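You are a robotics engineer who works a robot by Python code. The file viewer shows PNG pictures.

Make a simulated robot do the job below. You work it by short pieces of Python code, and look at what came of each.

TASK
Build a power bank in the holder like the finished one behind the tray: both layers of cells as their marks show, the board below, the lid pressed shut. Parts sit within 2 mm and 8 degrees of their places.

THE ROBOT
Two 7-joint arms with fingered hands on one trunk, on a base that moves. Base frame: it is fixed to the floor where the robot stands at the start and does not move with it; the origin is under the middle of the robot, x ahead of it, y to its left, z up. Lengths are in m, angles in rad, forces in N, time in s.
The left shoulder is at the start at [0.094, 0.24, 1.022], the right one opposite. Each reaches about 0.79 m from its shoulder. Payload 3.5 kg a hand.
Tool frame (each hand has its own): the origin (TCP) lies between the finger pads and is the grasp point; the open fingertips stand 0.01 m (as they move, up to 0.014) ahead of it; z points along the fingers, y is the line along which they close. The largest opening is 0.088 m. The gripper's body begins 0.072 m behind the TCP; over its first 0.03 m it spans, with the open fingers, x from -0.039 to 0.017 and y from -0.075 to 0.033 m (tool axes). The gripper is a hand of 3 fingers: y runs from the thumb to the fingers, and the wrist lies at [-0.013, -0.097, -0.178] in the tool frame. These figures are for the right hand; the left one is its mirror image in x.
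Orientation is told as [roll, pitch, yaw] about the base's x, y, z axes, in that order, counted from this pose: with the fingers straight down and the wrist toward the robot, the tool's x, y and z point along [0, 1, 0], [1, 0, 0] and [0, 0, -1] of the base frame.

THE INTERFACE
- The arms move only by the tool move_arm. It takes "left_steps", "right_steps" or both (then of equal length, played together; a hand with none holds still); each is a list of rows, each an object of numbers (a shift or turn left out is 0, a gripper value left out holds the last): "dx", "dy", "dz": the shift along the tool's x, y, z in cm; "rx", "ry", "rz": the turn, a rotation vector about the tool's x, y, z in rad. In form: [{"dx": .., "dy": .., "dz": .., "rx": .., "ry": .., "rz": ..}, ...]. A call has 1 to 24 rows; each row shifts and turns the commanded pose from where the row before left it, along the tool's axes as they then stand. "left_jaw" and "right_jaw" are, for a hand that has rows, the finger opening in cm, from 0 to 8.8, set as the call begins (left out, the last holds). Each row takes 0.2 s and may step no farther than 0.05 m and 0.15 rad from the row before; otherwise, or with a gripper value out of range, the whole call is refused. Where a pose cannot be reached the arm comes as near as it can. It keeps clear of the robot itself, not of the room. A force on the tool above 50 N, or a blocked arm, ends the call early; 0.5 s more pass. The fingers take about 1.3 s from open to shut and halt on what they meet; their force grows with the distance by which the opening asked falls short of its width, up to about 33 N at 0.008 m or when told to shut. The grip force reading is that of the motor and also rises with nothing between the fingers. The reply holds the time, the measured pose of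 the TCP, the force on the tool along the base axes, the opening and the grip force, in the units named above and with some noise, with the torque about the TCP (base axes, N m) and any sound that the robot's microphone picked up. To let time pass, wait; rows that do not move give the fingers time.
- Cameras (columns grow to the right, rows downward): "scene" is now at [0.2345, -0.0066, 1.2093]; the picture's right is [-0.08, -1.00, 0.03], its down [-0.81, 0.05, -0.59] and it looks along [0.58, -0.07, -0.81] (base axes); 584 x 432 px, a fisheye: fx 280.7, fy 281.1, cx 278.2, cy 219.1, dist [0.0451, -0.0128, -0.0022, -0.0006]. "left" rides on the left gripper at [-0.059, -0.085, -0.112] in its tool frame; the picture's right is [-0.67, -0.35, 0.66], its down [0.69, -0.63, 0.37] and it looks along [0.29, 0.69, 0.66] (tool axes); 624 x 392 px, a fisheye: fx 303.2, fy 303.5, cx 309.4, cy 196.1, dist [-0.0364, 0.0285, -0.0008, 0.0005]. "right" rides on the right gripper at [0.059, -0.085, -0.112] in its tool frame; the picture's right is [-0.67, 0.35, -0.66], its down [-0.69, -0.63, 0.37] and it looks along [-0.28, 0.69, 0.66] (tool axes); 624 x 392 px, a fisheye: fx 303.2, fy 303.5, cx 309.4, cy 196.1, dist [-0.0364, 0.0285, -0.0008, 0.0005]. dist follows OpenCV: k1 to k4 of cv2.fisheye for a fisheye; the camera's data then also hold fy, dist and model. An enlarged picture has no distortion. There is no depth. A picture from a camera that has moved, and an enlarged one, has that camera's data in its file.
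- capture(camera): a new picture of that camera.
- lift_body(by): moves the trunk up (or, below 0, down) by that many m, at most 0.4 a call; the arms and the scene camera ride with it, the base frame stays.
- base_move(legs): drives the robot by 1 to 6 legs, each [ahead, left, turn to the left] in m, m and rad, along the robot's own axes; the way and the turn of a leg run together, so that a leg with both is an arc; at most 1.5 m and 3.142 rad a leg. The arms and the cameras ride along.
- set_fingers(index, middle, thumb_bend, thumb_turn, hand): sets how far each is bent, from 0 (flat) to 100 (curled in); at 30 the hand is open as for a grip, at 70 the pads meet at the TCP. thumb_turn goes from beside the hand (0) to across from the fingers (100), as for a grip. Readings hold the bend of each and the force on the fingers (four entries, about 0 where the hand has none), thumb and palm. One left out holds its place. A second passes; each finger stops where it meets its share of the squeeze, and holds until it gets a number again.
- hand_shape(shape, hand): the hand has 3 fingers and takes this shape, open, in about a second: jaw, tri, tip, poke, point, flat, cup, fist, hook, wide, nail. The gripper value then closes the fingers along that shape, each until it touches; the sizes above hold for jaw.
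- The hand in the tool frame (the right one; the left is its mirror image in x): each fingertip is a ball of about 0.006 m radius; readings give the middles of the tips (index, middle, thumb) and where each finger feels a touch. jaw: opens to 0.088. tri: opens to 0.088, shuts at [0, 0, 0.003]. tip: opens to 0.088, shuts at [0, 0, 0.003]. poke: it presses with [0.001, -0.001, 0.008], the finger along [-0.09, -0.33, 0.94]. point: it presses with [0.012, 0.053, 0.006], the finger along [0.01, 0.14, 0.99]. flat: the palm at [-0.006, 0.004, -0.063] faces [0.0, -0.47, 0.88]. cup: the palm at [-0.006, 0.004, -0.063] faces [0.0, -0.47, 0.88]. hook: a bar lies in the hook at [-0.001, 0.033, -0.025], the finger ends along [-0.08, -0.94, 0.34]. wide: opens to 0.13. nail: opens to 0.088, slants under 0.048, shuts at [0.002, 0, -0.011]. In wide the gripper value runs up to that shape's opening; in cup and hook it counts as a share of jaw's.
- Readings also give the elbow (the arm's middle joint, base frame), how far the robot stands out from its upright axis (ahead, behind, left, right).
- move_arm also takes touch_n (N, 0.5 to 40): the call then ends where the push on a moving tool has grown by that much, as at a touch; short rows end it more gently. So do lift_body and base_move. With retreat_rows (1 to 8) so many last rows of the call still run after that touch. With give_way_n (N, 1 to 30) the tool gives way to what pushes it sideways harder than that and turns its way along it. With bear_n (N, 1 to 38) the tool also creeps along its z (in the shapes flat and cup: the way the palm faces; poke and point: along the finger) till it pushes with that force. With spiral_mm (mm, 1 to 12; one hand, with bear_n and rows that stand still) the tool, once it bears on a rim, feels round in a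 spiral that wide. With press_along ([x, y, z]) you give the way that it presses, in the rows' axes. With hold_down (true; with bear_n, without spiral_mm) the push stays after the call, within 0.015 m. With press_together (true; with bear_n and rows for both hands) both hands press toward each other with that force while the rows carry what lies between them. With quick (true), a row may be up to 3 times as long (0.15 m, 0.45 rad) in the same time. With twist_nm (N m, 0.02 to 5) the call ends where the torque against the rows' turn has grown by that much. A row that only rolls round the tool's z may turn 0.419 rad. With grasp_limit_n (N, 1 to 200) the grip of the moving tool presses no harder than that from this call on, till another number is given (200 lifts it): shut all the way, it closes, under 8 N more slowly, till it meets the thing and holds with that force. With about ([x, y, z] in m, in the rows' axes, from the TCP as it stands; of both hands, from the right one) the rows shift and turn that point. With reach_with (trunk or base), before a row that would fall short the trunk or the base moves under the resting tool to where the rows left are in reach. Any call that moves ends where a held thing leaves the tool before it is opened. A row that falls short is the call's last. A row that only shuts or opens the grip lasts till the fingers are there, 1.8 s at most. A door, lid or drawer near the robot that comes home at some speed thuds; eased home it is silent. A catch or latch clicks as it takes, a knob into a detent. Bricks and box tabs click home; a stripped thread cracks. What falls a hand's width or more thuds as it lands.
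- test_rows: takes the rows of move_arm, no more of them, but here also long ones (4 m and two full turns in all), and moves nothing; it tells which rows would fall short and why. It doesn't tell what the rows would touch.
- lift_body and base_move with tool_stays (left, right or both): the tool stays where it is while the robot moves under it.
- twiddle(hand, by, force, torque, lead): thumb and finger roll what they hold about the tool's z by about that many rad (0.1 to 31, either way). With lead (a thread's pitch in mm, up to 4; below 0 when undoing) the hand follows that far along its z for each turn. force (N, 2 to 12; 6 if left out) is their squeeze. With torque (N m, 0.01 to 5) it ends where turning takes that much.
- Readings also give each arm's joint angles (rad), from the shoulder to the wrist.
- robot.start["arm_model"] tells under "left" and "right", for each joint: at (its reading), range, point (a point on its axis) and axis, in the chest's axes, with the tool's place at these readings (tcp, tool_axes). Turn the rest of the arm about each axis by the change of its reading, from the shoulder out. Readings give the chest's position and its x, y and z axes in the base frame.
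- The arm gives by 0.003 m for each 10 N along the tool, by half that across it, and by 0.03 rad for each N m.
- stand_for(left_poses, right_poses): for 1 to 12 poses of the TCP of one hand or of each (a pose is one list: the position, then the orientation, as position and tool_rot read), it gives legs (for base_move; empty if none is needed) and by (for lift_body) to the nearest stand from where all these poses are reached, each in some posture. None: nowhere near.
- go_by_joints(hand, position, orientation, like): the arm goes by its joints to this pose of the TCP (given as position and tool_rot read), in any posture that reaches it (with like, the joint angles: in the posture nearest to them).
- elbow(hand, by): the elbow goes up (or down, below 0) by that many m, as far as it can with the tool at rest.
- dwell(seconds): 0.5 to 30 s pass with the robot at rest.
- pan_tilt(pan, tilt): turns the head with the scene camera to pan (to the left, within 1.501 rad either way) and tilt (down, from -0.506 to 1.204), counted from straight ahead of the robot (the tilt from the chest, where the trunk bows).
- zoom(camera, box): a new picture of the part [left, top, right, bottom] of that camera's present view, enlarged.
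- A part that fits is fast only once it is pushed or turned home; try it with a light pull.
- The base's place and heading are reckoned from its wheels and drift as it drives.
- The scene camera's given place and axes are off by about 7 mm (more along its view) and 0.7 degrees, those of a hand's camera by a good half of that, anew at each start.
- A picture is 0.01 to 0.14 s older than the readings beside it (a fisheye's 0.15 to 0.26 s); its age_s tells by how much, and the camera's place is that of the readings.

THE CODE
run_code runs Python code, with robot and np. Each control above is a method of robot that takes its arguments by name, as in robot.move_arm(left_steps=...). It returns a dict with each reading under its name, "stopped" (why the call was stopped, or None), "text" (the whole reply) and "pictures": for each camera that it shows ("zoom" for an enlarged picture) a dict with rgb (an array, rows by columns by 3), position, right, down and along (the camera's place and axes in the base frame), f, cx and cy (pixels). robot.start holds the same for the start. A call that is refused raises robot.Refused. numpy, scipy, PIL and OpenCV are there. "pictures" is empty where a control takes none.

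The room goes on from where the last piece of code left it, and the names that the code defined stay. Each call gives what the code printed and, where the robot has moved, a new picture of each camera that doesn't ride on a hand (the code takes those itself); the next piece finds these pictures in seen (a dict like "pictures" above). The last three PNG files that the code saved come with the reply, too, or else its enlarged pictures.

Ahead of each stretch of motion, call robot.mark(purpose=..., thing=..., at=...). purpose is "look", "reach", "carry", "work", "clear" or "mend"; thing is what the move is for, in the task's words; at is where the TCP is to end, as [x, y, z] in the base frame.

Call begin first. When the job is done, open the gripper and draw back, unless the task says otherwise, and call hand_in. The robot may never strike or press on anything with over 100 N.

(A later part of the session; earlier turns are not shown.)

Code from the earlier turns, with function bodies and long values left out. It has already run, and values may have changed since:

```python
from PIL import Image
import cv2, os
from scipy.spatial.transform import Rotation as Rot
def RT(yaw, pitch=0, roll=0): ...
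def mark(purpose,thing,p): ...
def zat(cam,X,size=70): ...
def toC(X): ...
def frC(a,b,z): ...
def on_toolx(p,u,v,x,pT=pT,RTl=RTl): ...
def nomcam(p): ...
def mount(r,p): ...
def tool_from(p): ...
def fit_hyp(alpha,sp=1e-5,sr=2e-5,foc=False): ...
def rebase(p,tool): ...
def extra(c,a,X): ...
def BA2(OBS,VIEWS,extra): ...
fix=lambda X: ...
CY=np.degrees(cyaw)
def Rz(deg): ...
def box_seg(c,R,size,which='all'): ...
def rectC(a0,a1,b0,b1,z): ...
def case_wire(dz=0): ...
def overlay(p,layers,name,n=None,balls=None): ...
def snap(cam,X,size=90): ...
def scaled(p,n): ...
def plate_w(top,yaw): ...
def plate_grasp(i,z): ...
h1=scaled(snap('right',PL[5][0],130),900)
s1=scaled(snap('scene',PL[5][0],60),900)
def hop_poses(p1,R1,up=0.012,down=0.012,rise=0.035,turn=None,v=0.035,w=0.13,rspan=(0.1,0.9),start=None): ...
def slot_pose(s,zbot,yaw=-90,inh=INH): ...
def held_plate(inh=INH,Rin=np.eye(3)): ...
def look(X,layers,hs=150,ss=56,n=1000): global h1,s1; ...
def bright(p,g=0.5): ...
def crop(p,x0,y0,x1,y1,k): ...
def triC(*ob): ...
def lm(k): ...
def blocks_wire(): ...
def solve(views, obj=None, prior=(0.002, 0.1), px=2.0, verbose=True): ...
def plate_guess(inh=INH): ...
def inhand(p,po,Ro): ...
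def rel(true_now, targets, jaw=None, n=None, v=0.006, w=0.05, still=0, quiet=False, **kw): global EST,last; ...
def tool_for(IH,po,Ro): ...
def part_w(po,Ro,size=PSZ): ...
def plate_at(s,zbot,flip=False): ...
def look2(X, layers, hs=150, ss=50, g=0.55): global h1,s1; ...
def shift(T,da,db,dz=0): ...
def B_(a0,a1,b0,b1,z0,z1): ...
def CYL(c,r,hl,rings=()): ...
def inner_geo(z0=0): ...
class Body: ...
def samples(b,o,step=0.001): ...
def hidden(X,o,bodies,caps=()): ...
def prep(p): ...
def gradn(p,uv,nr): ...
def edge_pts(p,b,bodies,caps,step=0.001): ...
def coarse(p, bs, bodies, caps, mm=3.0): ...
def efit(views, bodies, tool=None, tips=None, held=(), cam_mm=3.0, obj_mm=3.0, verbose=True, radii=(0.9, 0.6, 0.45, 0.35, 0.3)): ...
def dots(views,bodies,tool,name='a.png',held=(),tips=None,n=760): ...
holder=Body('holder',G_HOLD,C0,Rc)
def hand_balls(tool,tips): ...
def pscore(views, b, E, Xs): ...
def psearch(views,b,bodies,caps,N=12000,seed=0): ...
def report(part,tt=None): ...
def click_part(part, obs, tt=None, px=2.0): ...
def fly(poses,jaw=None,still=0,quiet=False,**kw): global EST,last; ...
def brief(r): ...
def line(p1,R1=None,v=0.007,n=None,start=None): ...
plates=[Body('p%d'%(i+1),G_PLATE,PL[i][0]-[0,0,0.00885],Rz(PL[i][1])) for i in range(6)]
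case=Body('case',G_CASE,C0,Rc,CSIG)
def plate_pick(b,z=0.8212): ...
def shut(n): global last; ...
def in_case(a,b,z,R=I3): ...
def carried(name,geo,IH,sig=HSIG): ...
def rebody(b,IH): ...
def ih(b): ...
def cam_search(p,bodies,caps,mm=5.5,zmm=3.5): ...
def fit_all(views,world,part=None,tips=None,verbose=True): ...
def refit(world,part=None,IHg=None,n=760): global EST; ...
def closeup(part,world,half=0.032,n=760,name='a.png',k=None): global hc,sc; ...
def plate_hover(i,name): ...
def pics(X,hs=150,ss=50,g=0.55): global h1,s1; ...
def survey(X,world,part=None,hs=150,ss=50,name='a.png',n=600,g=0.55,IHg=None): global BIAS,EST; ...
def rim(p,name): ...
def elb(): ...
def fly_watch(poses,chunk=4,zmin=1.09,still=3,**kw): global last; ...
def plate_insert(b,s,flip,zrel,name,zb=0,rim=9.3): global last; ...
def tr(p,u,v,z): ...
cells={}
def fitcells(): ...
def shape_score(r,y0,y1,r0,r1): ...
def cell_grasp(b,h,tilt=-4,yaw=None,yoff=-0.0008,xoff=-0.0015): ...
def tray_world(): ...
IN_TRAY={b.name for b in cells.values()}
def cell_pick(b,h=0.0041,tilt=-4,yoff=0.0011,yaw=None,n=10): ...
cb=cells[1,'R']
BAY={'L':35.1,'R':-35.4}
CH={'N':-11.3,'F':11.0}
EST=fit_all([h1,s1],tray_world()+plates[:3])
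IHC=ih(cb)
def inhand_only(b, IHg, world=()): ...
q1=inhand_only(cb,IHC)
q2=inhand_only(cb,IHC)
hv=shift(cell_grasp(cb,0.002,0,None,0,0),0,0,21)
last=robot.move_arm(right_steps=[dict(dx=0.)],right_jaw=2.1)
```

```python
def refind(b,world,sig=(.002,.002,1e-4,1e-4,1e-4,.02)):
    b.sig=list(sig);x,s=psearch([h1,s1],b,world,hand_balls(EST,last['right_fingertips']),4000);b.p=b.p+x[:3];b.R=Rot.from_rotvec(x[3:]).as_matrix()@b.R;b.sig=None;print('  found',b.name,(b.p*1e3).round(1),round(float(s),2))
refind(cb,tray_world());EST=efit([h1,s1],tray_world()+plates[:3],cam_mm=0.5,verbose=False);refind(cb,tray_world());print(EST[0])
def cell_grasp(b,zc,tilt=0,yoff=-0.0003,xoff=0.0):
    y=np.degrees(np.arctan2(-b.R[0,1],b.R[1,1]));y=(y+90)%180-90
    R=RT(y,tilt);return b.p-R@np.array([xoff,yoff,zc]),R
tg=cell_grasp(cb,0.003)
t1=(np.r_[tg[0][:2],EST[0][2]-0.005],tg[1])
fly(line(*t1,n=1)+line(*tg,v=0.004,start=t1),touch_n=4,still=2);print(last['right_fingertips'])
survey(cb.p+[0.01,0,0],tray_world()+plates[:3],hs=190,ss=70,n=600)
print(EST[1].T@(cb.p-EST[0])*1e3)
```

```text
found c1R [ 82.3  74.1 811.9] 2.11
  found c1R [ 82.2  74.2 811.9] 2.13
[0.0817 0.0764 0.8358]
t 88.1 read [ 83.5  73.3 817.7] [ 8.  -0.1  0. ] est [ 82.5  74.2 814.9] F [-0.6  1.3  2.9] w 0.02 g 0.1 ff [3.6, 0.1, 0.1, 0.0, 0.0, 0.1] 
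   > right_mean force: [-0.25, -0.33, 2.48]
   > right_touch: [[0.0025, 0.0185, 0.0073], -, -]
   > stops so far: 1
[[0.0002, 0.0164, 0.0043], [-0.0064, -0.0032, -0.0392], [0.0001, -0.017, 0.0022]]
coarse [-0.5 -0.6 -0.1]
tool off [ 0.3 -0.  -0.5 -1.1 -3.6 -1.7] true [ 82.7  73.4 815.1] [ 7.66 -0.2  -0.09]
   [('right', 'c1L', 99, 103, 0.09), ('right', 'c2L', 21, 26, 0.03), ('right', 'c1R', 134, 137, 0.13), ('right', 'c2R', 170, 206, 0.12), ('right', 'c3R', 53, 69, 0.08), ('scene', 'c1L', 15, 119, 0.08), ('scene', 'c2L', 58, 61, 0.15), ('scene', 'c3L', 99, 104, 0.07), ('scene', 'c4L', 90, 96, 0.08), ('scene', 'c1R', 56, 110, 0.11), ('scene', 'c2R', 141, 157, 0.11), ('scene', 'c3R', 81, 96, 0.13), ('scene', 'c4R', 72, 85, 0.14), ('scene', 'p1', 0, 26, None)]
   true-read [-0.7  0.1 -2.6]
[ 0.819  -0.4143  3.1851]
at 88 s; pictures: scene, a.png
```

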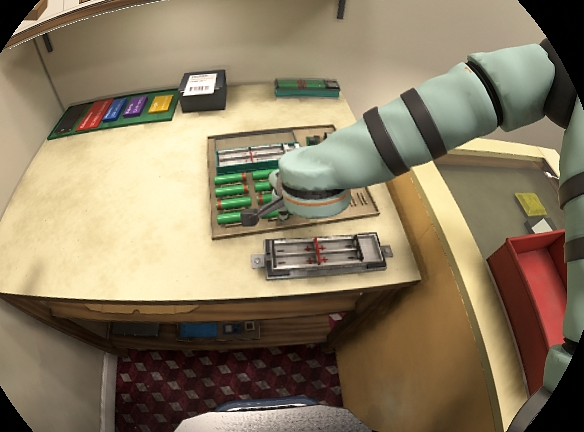

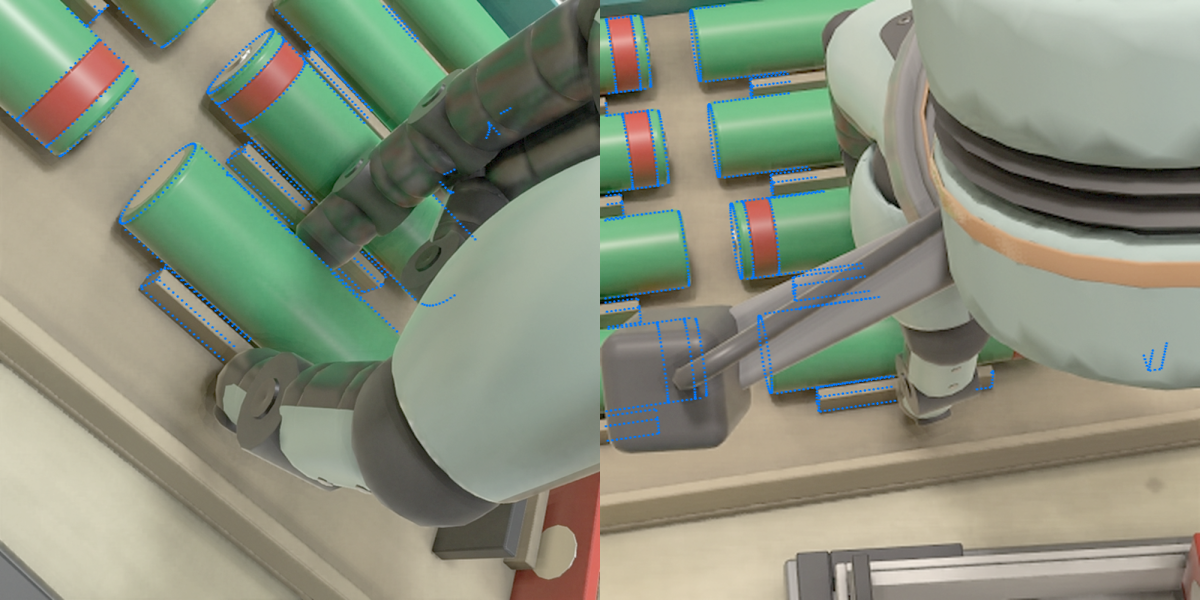

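```python
shut(12)
IN_TRAY.discard(cb.name);IHC=ih(cb);cb.sig=[.0012,.0012,.0012,.06,1e-4,.04]
fly(line(*shift(EST,0,0,9),v=0.004),still=2);print(last['right_fingertips'])
q1=inhand_only(cb,IHC)
last=robot.dwell(seconds=1.0);brief(last);print(last['right_fingertips'])
q2=inhand_only(cb,IHC)
Image.fromarray(np.concatenate([q1['rgb'][150:750,100:800],q2['rgb'][150:750,100:800]],1)).save('a.png')
```

```text
t 89.2 read [ 83.5  73.3 818.3] [ 7.8 -0.1  0. ] est [ 82.7  73.4 815.1] F [1.1 0.4 6. ] w 0.0124 g 9.5 ff [9.9, 0.0, 0.0, 0.0, 7.1, 0.0] 
   > right_mean force: [0.11, 0.37, 3.78]
   > right_touch: [[0.0001, 0.0096, 0.0054], -, [0.0002, -0.0103, 0.004]]
   > stops so far: 1
   tips [[0.0001, 0.0115, 0.0034], [-0.0063, -0.0035, -0.0444], [0.0008, -0.0131, 0.0015]]
t 90.5 read [ 82.7  72.2 824.3] [7.8 0.  0. ] est [ 82.7  73.4 824.1] F [ 0.8  0.3 -0.8] w 0.0113 g 11.8 ff [11.2, 0.1, 0.0, 0.0, 10.4, 0.1] 
   > right_mean force: [-0.11, -0.32, -0.35]
   > right_touch: [[0.001, 0.0096, 0.0032], -, [0.0003, -0.0092, 0.0025]]
   > stops so far: 1
[[0.0011, 0.0108, 0.0037], [-0.0077, -0.0015, -0.048], [0.0004, -0.012, 0.0021]]
   c1R [ 92.41  53.79 819.16] rpy [   2.75   -0.38 -172.71] in hand [ 0.92 -0.51  4.9 ]
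t 91.5 read [ 82.7  72.2 824.2] [7.8 0.  0. ] est [ 82.7  73.4 824.1] F [ 0.2  0.3 -0.6] w 0.0113 g 11.7 ff [11.2, 0.0, 0.1, 0.0, 10.5, 0.0] 
   > right_mean force: [-0.26, -0.05, -0.34]
   > right_touch: [[0.0011, 0.0085, 0.0033], -, [-0.0003, -0.0096, 0.0039]]
   > stops so far: 1
[[0.0011, 0.0108, 0.0037], [-0.0077, -0.0015, -0.048], [0.0004, -0.012, 0.0021]]
   c1R [ 92.49  53.76 819.05] rpy [   2.85   -0.4  -172.75] in hand [ 0.89 -0.44  5.01]
at 92 s; pictures: scene, a.png
```

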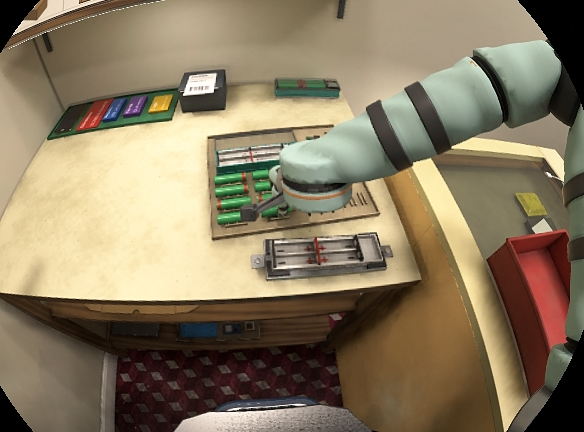

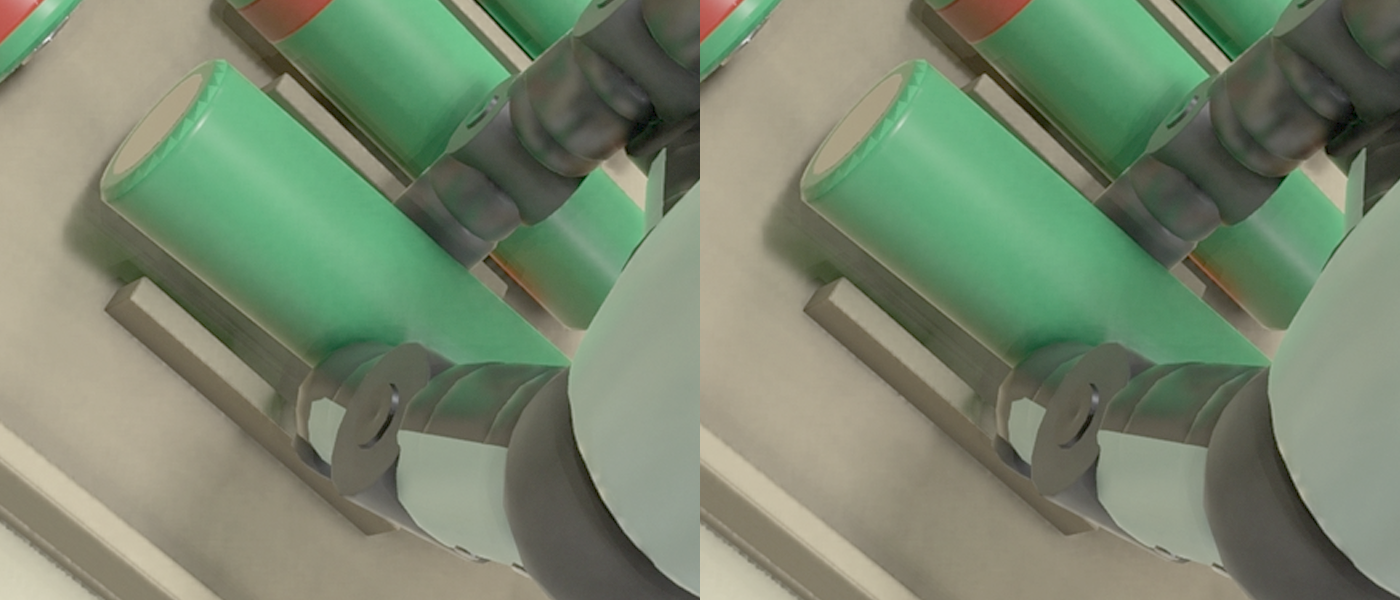

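```python
IHC=ih(cb)
def cell_tool(IHc,a,b,z,yaw=0,tilt=0):
    R=RT(CY+yaw,tilt);ax=R@IHc[1][:,1];w=case.R[:,1]*np.sign(ax@case.R[:,1])
    c_=np.cross(ax,w);R=Rot.from_rotvec(c_/np.linalg.norm(c_)*np.arcsin(np.linalg.norm(c_))).as_matrix()@R
    return in_case(a,b,z)[0]-R@IHc[0],R
LOW=[plates[5],plates[4],plates[3]]
tg=cell_tool(IHC,CH['N'],BAY['L'],32)
mark('carry','cell',shift(tg,0,0,-18)[0])
fly(hop_poses(*tg,up=0.014,down=0.006,rise=0.012,start=EST),still=3)
cb.sig=[.0008,.0008,.0008,.04,1e-4,.03]
survey(in_case(-5,35,18)[0],[holder,case]+LOW,cb,hs=200,ss=75,n=760,IHg=IHC);os.remove('b.png');print(elb())
```

```text
t 93.8 read [-20.7  51.5 851.2] [0.8 0.5 3.1] est [-20.9  52.6 849.4] F [-0.1 -0.3 -0.3] w 0.0095 g 12.6 ff [10.2, 0.0, 0.1, 0.0, 10.3, 0.1] 
   > right_mean force: [0.2, -0.17, -0.62]
   > right_touch: [[-0.0003, 0.0078, 0.0049], -, [0.0001, -0.0087, 0.0041]]
   > stops so far: 1
coarse [-0.9 -1.6 -0.2]
tool off [ 0.3 -0.1  0.6  5.5 13.2  4.3] true [-21.6  50.5 849.7] [0.6  0.76 3.08]
   [('right', 'holder', 350, 366, 0.1), ('right', 'case', 1356, 1459, 0.14), ('right', 'p6', 168, 180, 0.13), ('right', 'p5', 36, 46, 0.09), ('scene', 'holder', 216, 371, 0.12), ('scene', 'case', 548, 867, 0.1), ('scene', 'p6', 133, 180, 0.07)]
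   case [  0.09  -0.32 812.44] rpy [ 0.   -0.   -0.07] sd [0.06 0.03 0.01] [0.   0.   0.05]
   scores [2.01, 2.01, 2.01] 2.09
   c1R [-12.    33.13 842.15] rpy [ -1.71  -1.35 176.63] in hand [ 1.13 -0.25  7.65]
   true-read [-0.9 -0.9 -1.5]
[-0.0982 -0.184   1.227 ]
at 94 s; pictures: scene, a.png
```

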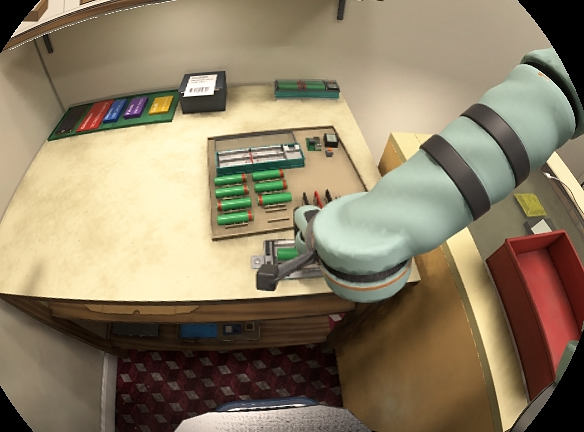

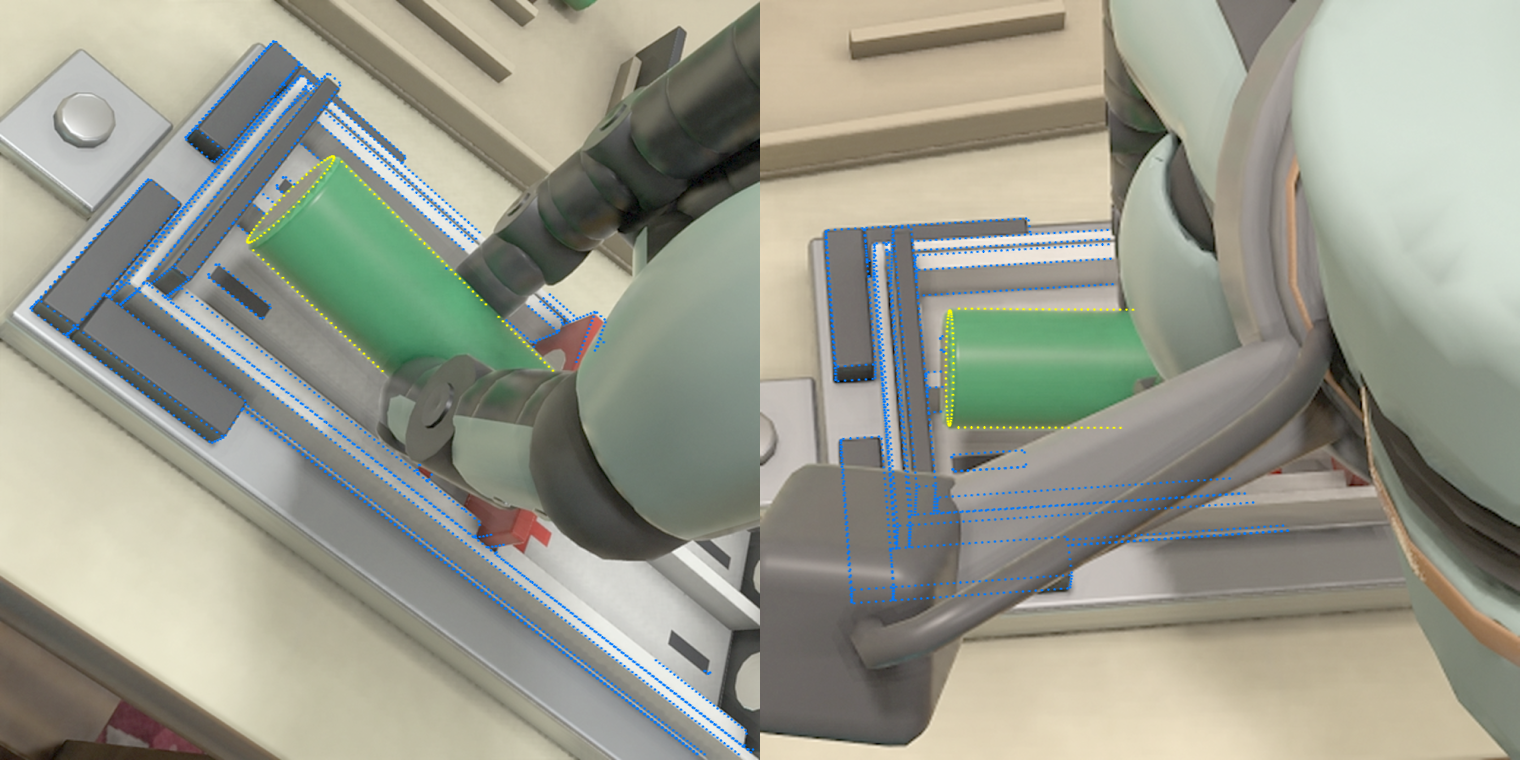

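```python
IHC=ih(cb)
t1=cell_tool(IHC,CH['N'],BAY['L'],28.2);t2=cell_tool(IHC,CH['N'],BAY['L'],12.3)
fly([t1,shift(t1,0,0,-4),shift(t1,0,0,-10),t2],touch_n=5)
print(last['right_fingertips'])
def let_go(w,name):
    global last
    mark('clear',name,shift(EST,0,0,15)[0])
    last=robot.move_arm(right_steps=[dict(dx=0.)],right_jaw=w);brief(last)
SEAT=[.0007,.001,.0005,.01,1e-4,.015]
if not last['stopped']: let_go(2.1,'cell')
cb.p,cb.R=in_case(CH['N'],BAY['L'],9.1,Rz(180));cb.sig=SEAT
survey(in_case(-5,35,12)[0],[holder,case,cb]+LOW,hs=200,ss=75,n=760)
```

```text
t 95.1 read [-20.1  53.  832. ] [ 4.1 -0.5  1. ] est [-20.8  52.4 832.4] F [ 0.  -0.5 -0.7] w 0.0095 g 12.7 ff [10.3, 0.0, 0.1, 0.1, 10.2, 0.1] 
   > right_touch: [[0.0, 0.0076, 0.0055], -, [0.0011, -0.0093, 0.0036]]
   > stops so far: 1
[[0.0003, 0.0109, 0.0038], [-0.0077, -0.0015, -0.048], [0.0013, -0.0122, 0.002]]
t 96.6 read [-20.2  53.1 832.4] [ 4.1 -0.5  1. ] est [-20.8  52.4 832.4] F [0.  0.9 0.4] w 0.0214 g 0.1 ff [0.0, 0.0, 0.0, 0.1, 0.0, 0.1] 
   > right_mean force: [-0.09, 0.0, -0.14]
   > stops so far: 1
coarse [0.8 0.3 0.6]
tool off [ 0.  -0.1 -0.8 -1.4 -5.3  1.5] true [-20.   52.7 831.2] [ 4.01 -0.33  1.22]
   [('right', 'holder', 316, 365, 0.07), ('right', 'case', 913, 1070, 0.14), ('right', 'c1R', 78, 82, 0.03), ('right', 'p6', 143, 160, 0.08), ('right', 'p5', 6, 18, 0.17), ('scene', 'holder', 314, 371, 0.1), ('scene', 'case', 609, 717, 0.15), ('scene', 'c1R', 66, 72, 0.11), ('scene', 'p6', 156, 183, 0.13)]
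   case [ -0.18  -0.2  812.45] rpy [ 0.   -0.    0.12] sd [0.07 0.02 0.01] [0.   0.   0.06]
   c1R [-12.27  35.09 821.28] rpy [  0.07  -0.   179.57] sd [0.25 0.08 0.35] [0.35 0.01 0.28]
   true-read [ 0.2 -0.3 -1.2]
at 97 s; pictures: scene, a.png
```

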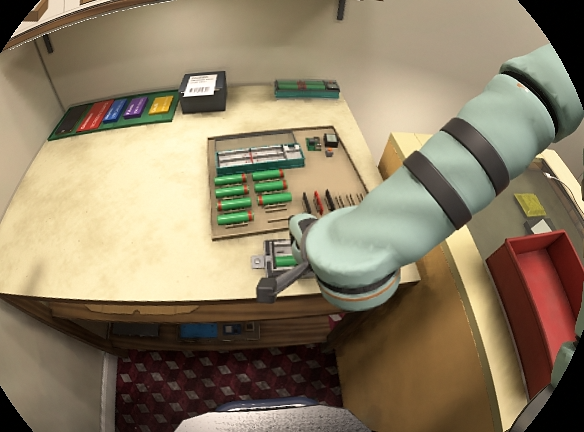

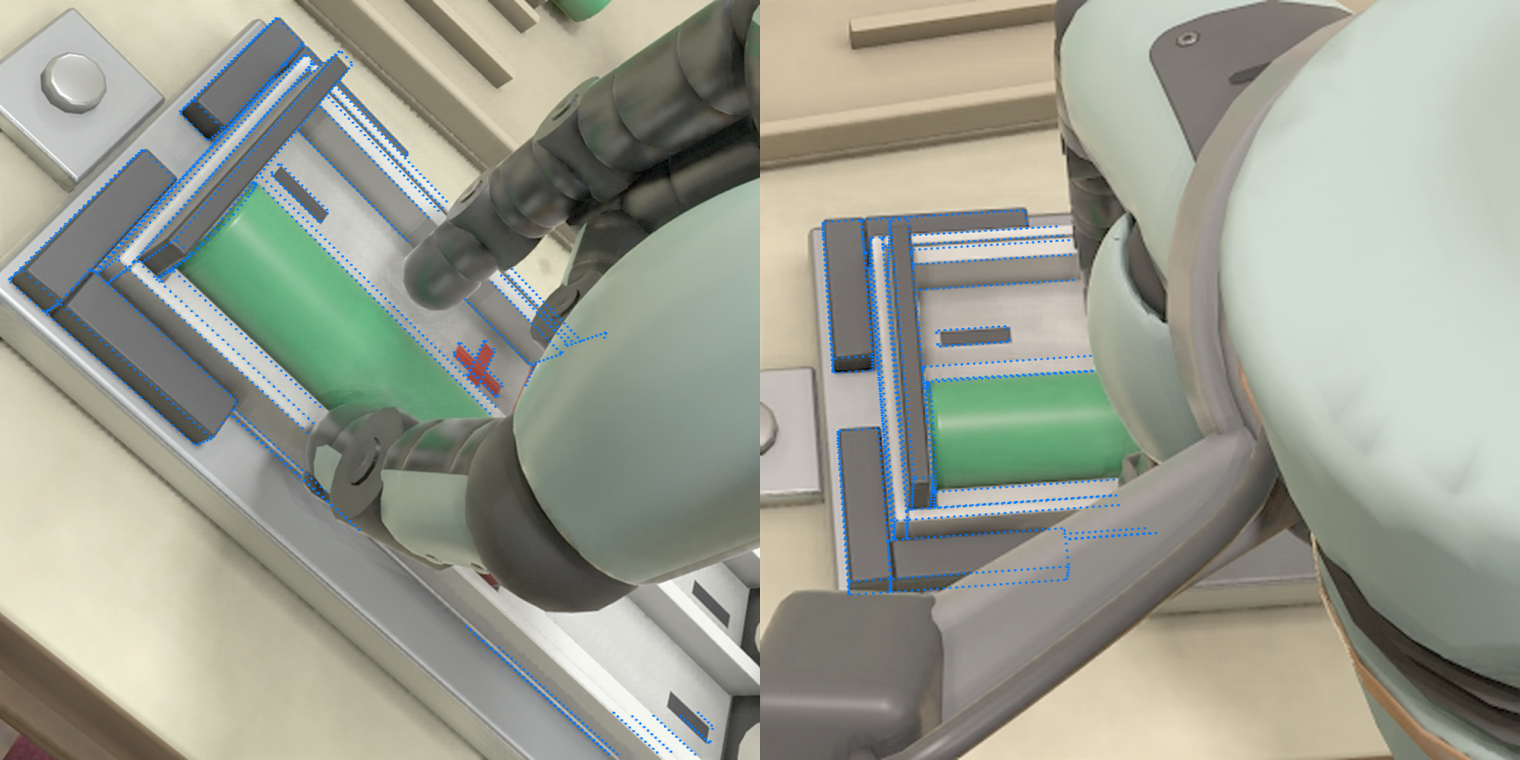

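```python
cb.sig=None;LOW.append(cb)
def cell_hover(key,extra=()):
    b=cells[key];tg=cell_grasp(b,0.003);mark('reach','cell',tg[0])
    fly(hop_poses(*shift(tg,0,0,19),up=0.016,down=0.008,rise=0.012,start=EST),still=2,jaw=2.1)
    W=tray_world()+[p for p in plates[:3] if p.name in IN_TRAY]+list(extra)
    survey(b.p+[0.01,0,0.005],W,hs=200,ss=70,n=560);refind(b,W,(.001,.001,1e-4,1e-4,1e-4,.015));return b
def cell_down(b,n=7):
    tg=cell_grasp(b,0.003);t1=(np.r_[tg[0][:2],EST[0][2]-0.005],tg[1])
    fly(line(*t1,n=1)+line(*tg,v=0.005,start=t1),touch_n=5)
IN_TRAY|={'p1','p2','p3'}
cb=cell_hover((1,'L'))
cell_down(cb)
```

```text
t 99.0 read [ 74.3 153.  836.6] [ 6.8 -0.1 -0.1] est [ 74.2 152.3 833.9] F [-0.3 -1.  -0.5] w 0.0214 g 0.0 ff [0.0, 0.0, 0.0, 0.0, 0.0, 0.1] 
   > right_mean force: [-0.31, -0.29, 0.3]
   > stops so far: 1
coarse [-0.5  1.3  0.9]
tool off [ 0.3 -0.  -0.4 -3.6  0.2 -1.9] true [ 73.9 153.8 835.1] [ 6.86  0.04 -0.2 ]
   [('right', 'c1L', 131, 140, 0.1), ('right', 'c2L', 219, 240, 0.13), ('right', 'c3L', 149, 164, 0.12), ('right', 'c4L', 36, 47, 0.16), ('right', 'c3R', 10, 46, 0.24), ('scene', 'c1L', 118, 170, 0.13), ('scene', 'c2R', 4, 75, 0.14), ('scene', 'c3R', 12, 28, 0.23)]
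   true-read [-0.3  0.8 -1.5]
  found c1L [ 73.9 152.4 811.9] 1.86
t 100.7 read [ 74.6 152.4 817. ] [ 6.8 -0.2  0. ] est [ 74.2 152.4 814.9] F [-0.7 -0.6  2.5] w 0.0214 g 0.0 ff [3.3, 0.1, 0.1, 0.0, 0.1, 0.0] 
   > right_touch: [[0.0018, 0.0184, 0.0079], -, -]
   > stops so far: 1
at 101 s; pictures: scene, a.png
```

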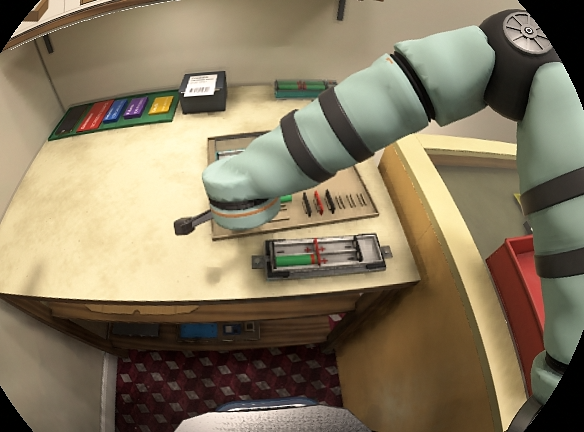

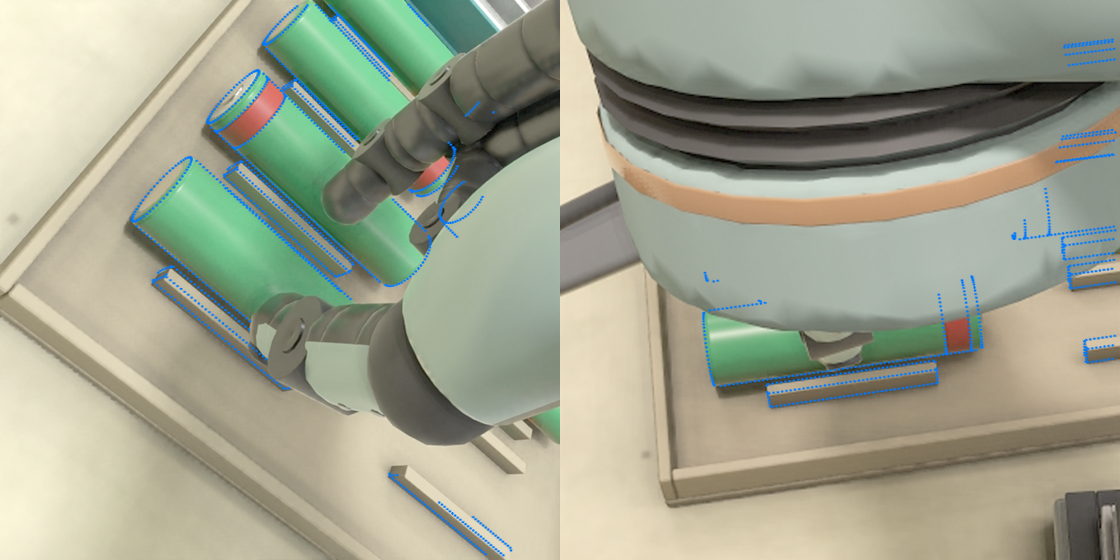

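```python
shut(7)
IN_TRAY.discard(cb.name);IHC=(np.array([0,-0.0004,0.0048]),EST[1].T@cb.R);cb.sig=[.0012,.0012,.0012,.06,1e-4,.04]
mark('carry','cell',in_case(CH['F'],BAY['L'],22)[0])
fly(line(*shift(EST,0,0,14),v=0.006),still=1);print(last['right_fingertips'])
q1=inhand_only(cb,IHC)
Image.fromarray(q1['rgb'][150:750,100:800]).save('a.png')
```

```text
t 101.4 read [ 74.5 152.3 816.9] [ 6.8 -0.2 -0.1] est [ 74.2 152.4 814.9] F [-0.7 -0.9  3.6] w 0.0172 g 6.3 ff [3.9, 0.0, 0.1, 0.1, 3.3, 0.1] 
   > right_mean force: [0.03, -0.16, 2.66]
   > right_touch: [[0.0, 0.0109, 0.0055], -, [0.0002, -0.0117, 0.0058]]
   > stops so far: 1
   tips [[0.0004, 0.0133, 0.0035], [-0.0073, -0.0028, -0.0398], [0.0004, -0.0135, 0.0017]]
t 102.6 read [ 75.  152.8 829.1] [ 6.8 -0.1 -0.1] est [ 74.2 152.4 828.9] F [-0.2  0.5 -1.2] w 0.0121 g 6.7 ff [5.3, 0.1, 0.0, 0.1, 5.4, 0.0] 
   > right_touch: [[-0.0003, 0.009, 0.0043], -, [-0.0005, -0.0078, 0.0027]]
   > stops so far: 1
[[0.0002, 0.0119, 0.0033], [-0.0075, -0.0008, -0.0493], [-0.0001, -0.012, 0.0017]]
   c1L [ 86.02 131.67 823.53] rpy [   0.92   -0.11 -173.85] in hand [-0.44  0.34  5.33]
at 103 s; pictures: scene, a.png
```

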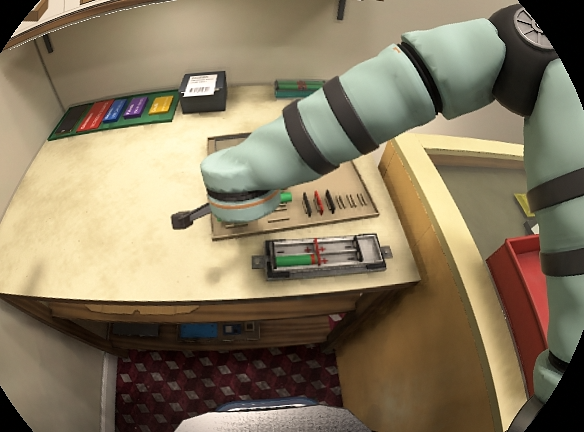

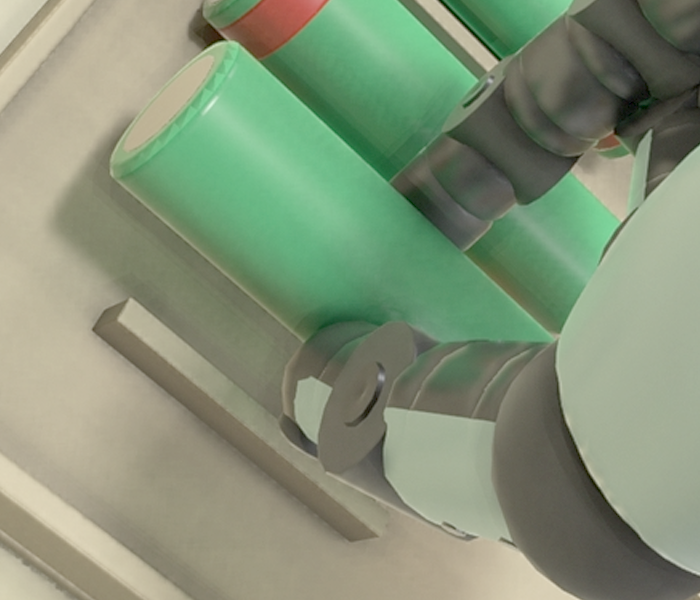

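```python
IHC=ih(cb)
tg=cell_tool(IHC,CH['F'],BAY['L'],32,tilt=12)
fly(hop_poses(*tg,up=0.0,down=0.005,rise=0.016,v=0.03,start=EST),still=2)
cb.sig=[.001,.001,.0015,.04,1e-4,.04]
survey(in_case(5,35,18)[0],[holder,case]+LOW,cb,hs=200,ss=75,n=760,IHg=IHC);os.remove('b.png');print(elb())
```

```text
t 104.6 read [  2.4  53.6 849.6] [ 1.3 11.6  1.1] est [  1.5  54.5 849.7] F [-0.5  0.6 -0.6] w 0.012 g 7.3 ff [5.5, 0.0, 0.0, 0.0, 5.2, 0.1] 
   > right_mean force: [-0.12, 0.11, -0.73]
   > right_touch: [[0.0007, 0.0085, 0.0041], -, [-0.0005, -0.0082, 0.0025]]
   > stops so far: 1
coarse [-0.2 -0.8 -0.4]
tool off [-0.1  0.  -0.5  0.3 -7.4  0.7] true [  1.5  53.4 847.9] [ 1.2  11.57  0.97]
   [('right', 'holder', 318, 339, 0.1), ('right', 'case', 1394, 1522, 0.11), ('right', 'p6', 116, 148, 0.11), ('right', 'p5', 62, 67, 0.13), ('right', 'c1R', 150, 201, 0.17), ('scene', 'holder', 322, 351, 0.09), ('scene', 'case', 1356, 1543, 0.15), ('scene', 'p6', 158, 182, 0.11), ('scene', 'p5', 68, 104, 0.15), ('scene', 'c1R', 150, 176, 0.15)]
   case [ -0.16  -0.24 812.45] rpy [ 0.   -0.    0.11] sd [0.04 0.02 0.01] [0.   0.   0.03]
   scores [2.18, 2.18, 2.18] 2.18
   c1L [ 10.14  33.95 844.05] rpy [ -0.29 -11.68 179.6 ] in hand [-0.28 -0.53  4.07]
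   true-read [-0.9 -0.2 -1.7]
[-0.097  -0.1931  1.2214]
at 105 s; pictures: scene, a.png
```

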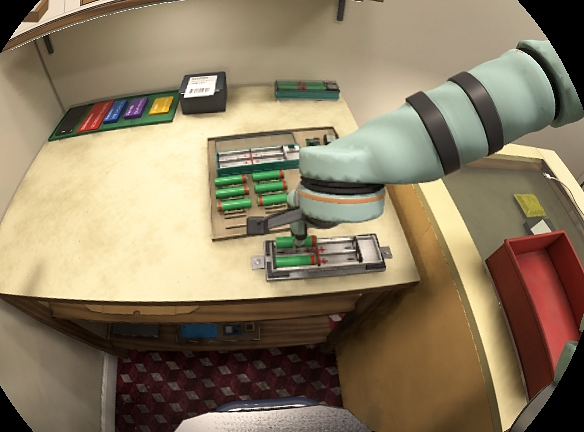

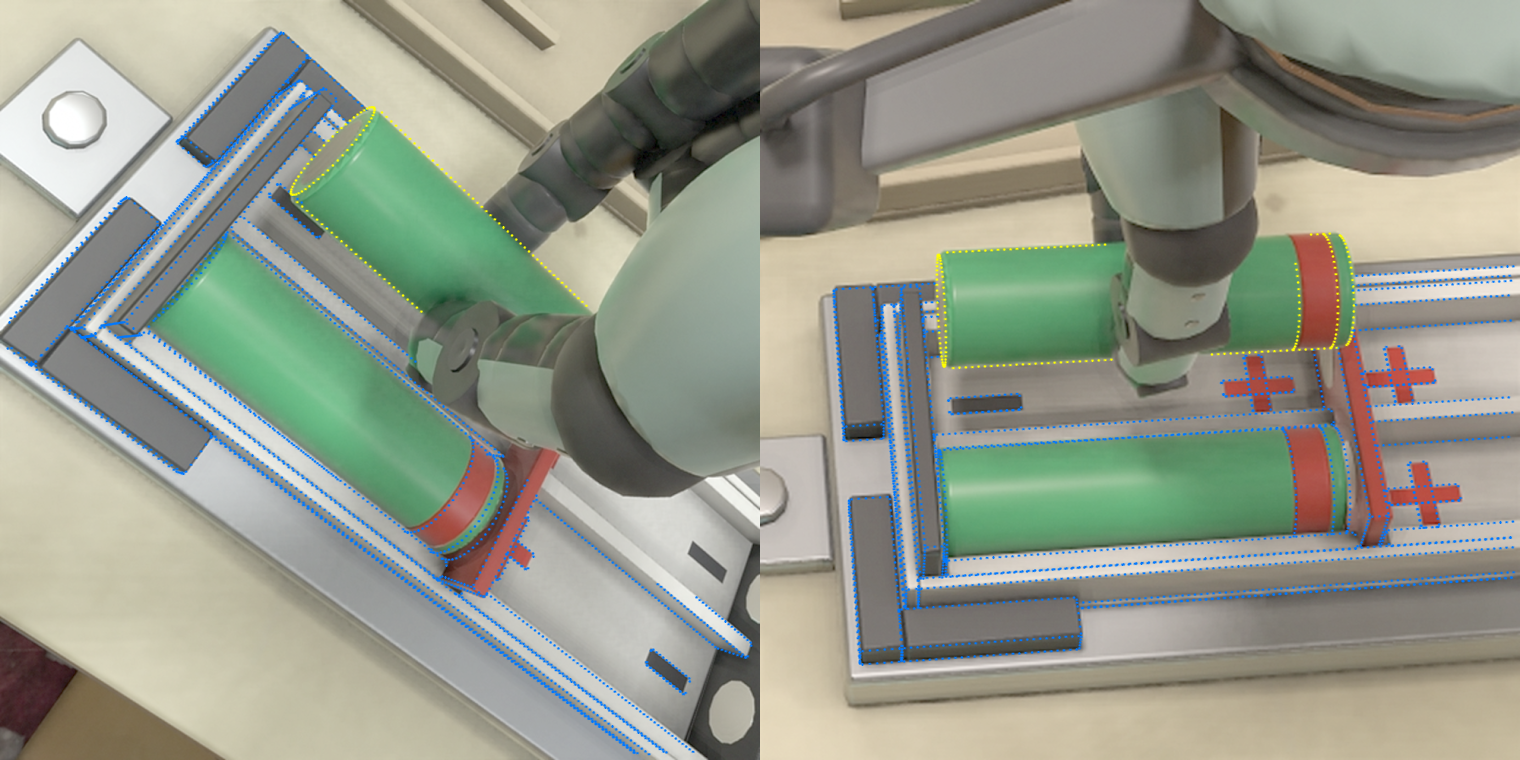

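```python
def cell_insert(b,ch,bay,zrel,tilt,yaw=0,zb=0,bay_b=None):
    global last
    IHc=ih(b);bb=BAY[bay] if bay_b is None else bay_b
    t1=cell_tool(IHc,CH[ch],bb,zb+28.5,yaw,tilt);t2=cell_tool(IHc,CH[ch],bb,zb+zrel,yaw,tilt)
    fly(line(*t1,n=2)+line(*t2,v=0.004,start=t1),touch_n=3)
    return not last['stopped']
def seat(b,ch,bay,zb=0,W=None,X=None,n=600):
    s=np.sign(b.R[:,1]@case.R[:,1]);b.p,b.R=in_case(CH[ch],BAY[bay],zb+9.1,Rz(0 if s>0 else 180));b.sig=SEAT
    survey(in_case(CH[ch]/2,BAY[bay],zb+12)[0],(W or [holder,case]+LOW)+[b],hs=200,ss=75,n=n);b.sig=None
if cell_insert(cb,'F','L',18.5,12):
    let_go(2.1,'cell');seat(cb,'F','L');LOW.append(cb)
```

```text
t 106.1 read [  2.   54.3 837. ] [ 1.7 12.3  0.7] est [  2.1  54.4 834.8] F [-0.2  0.5  0.6] w 0.012 g 6.9 ff [5.6, 0.1, 0.0, 0.1, 5.3, 0.0] 
   > right_touch: [[0.0004, 0.0088, 0.0041], -, [0.0004, -0.008, 0.0035]]
   > stops so far: 1
t 107.6 read [  2.   54.3 837.2] [ 1.7 12.3  0.7] est [  2.1  54.4 834.8] F [1.2 0.9 0.1] w 0.0199 g 0.0 ff [0.0, 0.1, 0.0, 0.0, 0.0, 0.0] 
   > right_mean force: [-0.07, 0.04, -0.05]
   > stops so far: 1
coarse [ 0.1 -0.   0.6]
tool off [-0.   0.1 -0.6 -0.8 -2.  -2.6] true [  1.8  54.4 835.2] [ 1.55 11.88  0.64]
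   [('right', 'holder', 299, 346, 0.14), ('right', 'case', 1294, 1323, 0.13), ('right', 'p6', 113, 149, 0.09), ('right', 'p5', 35, 49, 0.1), ('right', 'c1R', 95, 153, 0.13), ('right', 'c1L', 107, 109, 0.04), ('scene', 'holder', 350, 372, 0.09), ('scene', 'case', 1309, 1464, 0.17), ('scene', 'p6', 153, 183, 0.11), ('scene', 'p5', 60, 113, 0.07), ('scene', 'c1R', 128, 167, 0.2), ('scene', 'c1L', 142, 151, 0.07)]
   case [ -0.56  -0.3  812.45] rpy [ 0.   -0.   -0.01] sd [0.04 0.02 0.01] [0.   0.   0.04]
   c1L [ 10.74  35.22 821.27] rpy [ -0.58   0.01 179.94] sd [0.13 0.07 0.27] [0.32 0.01 0.19]
   true-read [-0.2  0.2 -2. ]
at 108 s; pictures: scene, a.png
```

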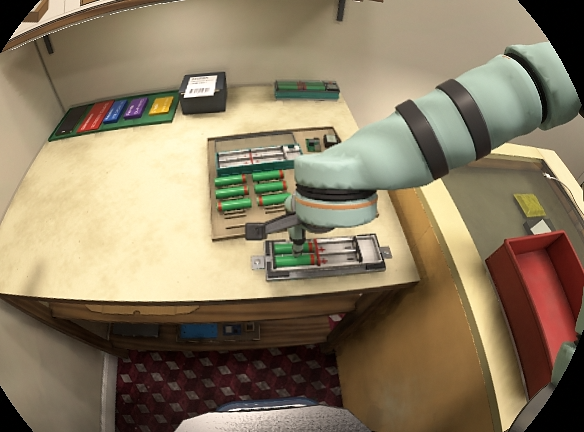

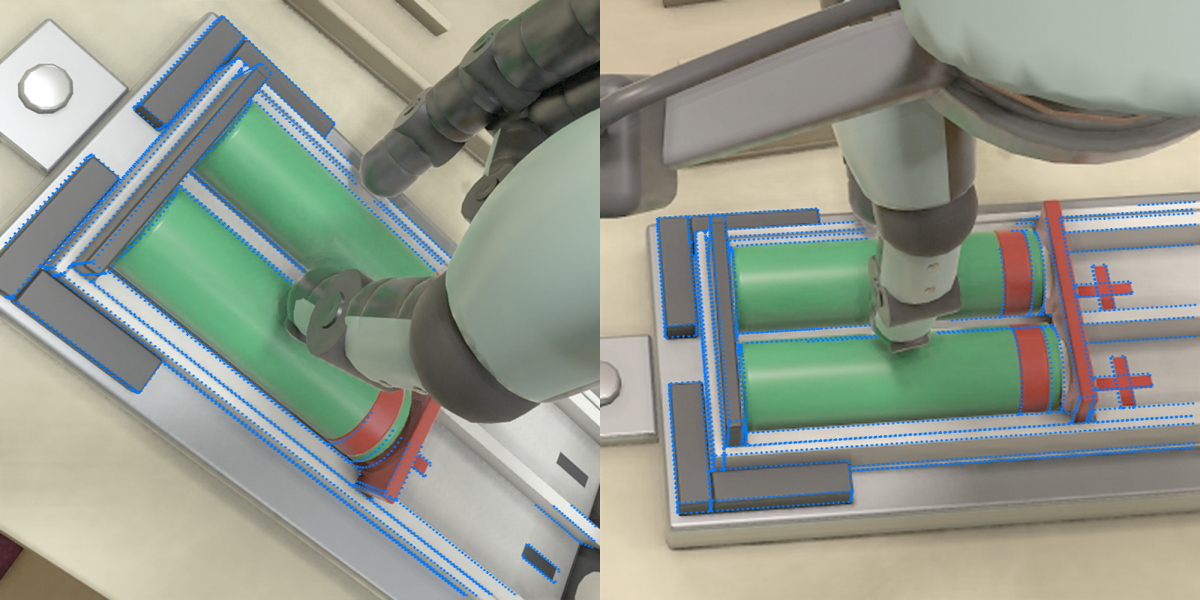

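```python
_survey=survey
RIDERS=LOW
def survey(X,world,part=None,**kw):
    p0,R0_=case.p.copy(),case.R.copy();_survey(X,world,part,**kw);dR=case.R@R0_.T
    for b in RIDERS:
        if b.sig is None: b.p,b.R=case.p+dR@(b.p-p0),dR@b.R
    if part is not None and not KEEP_B: os.remove('b.png')
KEEP_B=False
cb=cell_hover((2,'R'))
cell_down(cb)
```

```text
t 109.8 read [117.2  81.1 835.2] [7.2 0.5 0.2] est [115.5  80.2 833.9] F [-0.1  0.3 -0.2] w 0.0202 g 0.2 ff [0.1, 0.1, 0.0, 0.0, 0.0, 0.0] 
   > right_mean force: [0.07, -0.14, -0.24]
   > stops so far: 1
coarse [-0.   0.9 -0.1]
tool off [ 0.3 -0.  -0.3 -2.3  6.4  1.3] true [116.4  81.6 833.3] [ 7.04  0.38 -0.09]
   [('right', 'c2L', 69, 76, 0.13), ('right', 'c3L', 102, 105, 0.1), ('right', 'c2R', 180, 191, 0.12), ('right', 'c3R', 208, 239, 0.15), ('right', 'c4R', 138, 149, 0.15), ('right', 'p1', 34, 38, 0.1), ('right', 'p2', 15, 25, 0.16), ('scene', 'c2L', 76, 77, 0.14), ('scene', 'c3L', 64, 121, 0.15), ('scene', 'c4L', 65, 113, 0.16), ('scene', 'c2R', 223, 234, 0.13), ('scene', 'c3R', 72, 111, 0.13), ('scene', 'c4R', 44, 101, 0.15), ('scene', 'p1', 164, 185, 0.12)]
   true-read [-0.8  0.5 -1.9]
  found c2R [114.9  80.2 811.9] 2.16
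t 111.7 read [114.8  80.3 819.2] [7.2 0.  0.5] est [114.   80.8 817.3] F [-0.3  0.1  1.3] w 0.0208 g 0.0 ff [0.1, 0.0, 0.0, 0.0, 2.3, 0.1] STOP stopped in row 5 (right hand): the force on the tool changed by as much as was asked; the 
   > right_touch: [-, -, [0.003, -0.0201, 0.0095]]
   > stops so far: 1
at 112 s; pictures: scene, a.png
```

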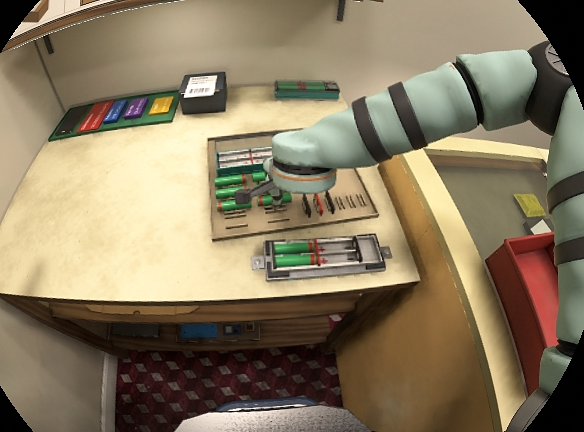

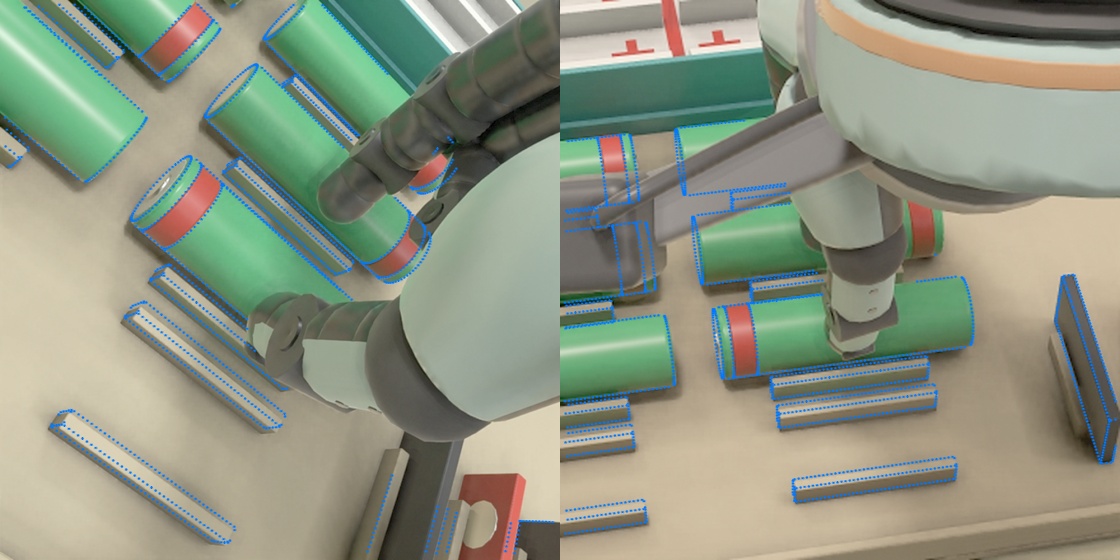

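```python
fly([shift(EST,0.5,0,0),shift(EST,0.6,0,-0.8),shift(EST,0.6,0,-1.8),shift(EST,0.6,0,-2.6)],jaw=1.78);print(last['right_fingertips'])
shut(7)
def cell_lift(b):
    global IHC
    IN_TRAY.discard(b.name);IHC=(np.array([0,-0.0004,0.0045]),EST[1].T@b.R);b.sig=[.0012,.0008,.0012,.06,1e-4,.04]
    fly(line(*shift(EST,0,0,14),v=0.006),still=1);q1=inhand_only(b,IHC);IHC=ih(b)
    Image.fromarray(q1['rgb'][150:750,100:800]).save('a.png')
mark('carry','cell',in_case(CH['N'],BAY['R'],20)[0])
cell_lift(cb)
```

```text
t 113.0 read [115.3  80.  818.1] [ 7.2 -0.2  0.5] est [114.6  80.8 814.7] F [ 0.7 -0.2  2.2] w 0.0189 g 4.2 ff [2.6, 0.1, 0.0, 0.0, 0.6, 0.0] 
   > right_touch: [[0.0005, 0.0099, 0.0074], -, [0.0021, -0.0158, 0.0058]]
   > stops so far: 1
[[0.0017, 0.0126, 0.003], [-0.0067, -0.0034, -0.043], [0.0002, -0.016, 0.0018]]
t 113.7 read [115.5  80.1 818.1] [ 7.2 -0.2  0.5] est [114.6  80.8 814.7] F [ 1.2 -0.5  2.8] w 0.0174 g 7.0 ff [6.4, 0.0, 0.0, 0.0, 4.2, 0.1] 
   > right_mean force: [0.95, 0.63, 2.28]
   > right_touch: [[0.0, 0.0098, 0.0047], -, [0.0004, -0.0084, 0.0033]]
   > stops so far: 1
   tips [[0.0015, 0.0113, 0.004], [-0.0073, -0.0025, -0.0472], [0.0004, -0.0143, 0.0021]]
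t 115.0 read [115.8  79.4 830.8] [ 7.2 -0.1  0.5] est [114.6  80.8 828.7] F [1.2 0.2 0.5] w 0.0161 g 7.1 ff [5.3, 0.0, 0.0, 0.0, 5.4, 0.0] 
   > right_touch: [[-0.0001, 0.0082, 0.0039], -, [0.0002, -0.0091, 0.0027]]
   > stops so far: 1
   c2R [123.67  58.66 823.56] rpy [-0.31  0.04  6.31] in hand [-1.08 -1.47  5.12]
at 115 s; pictures: scene, a.png
```

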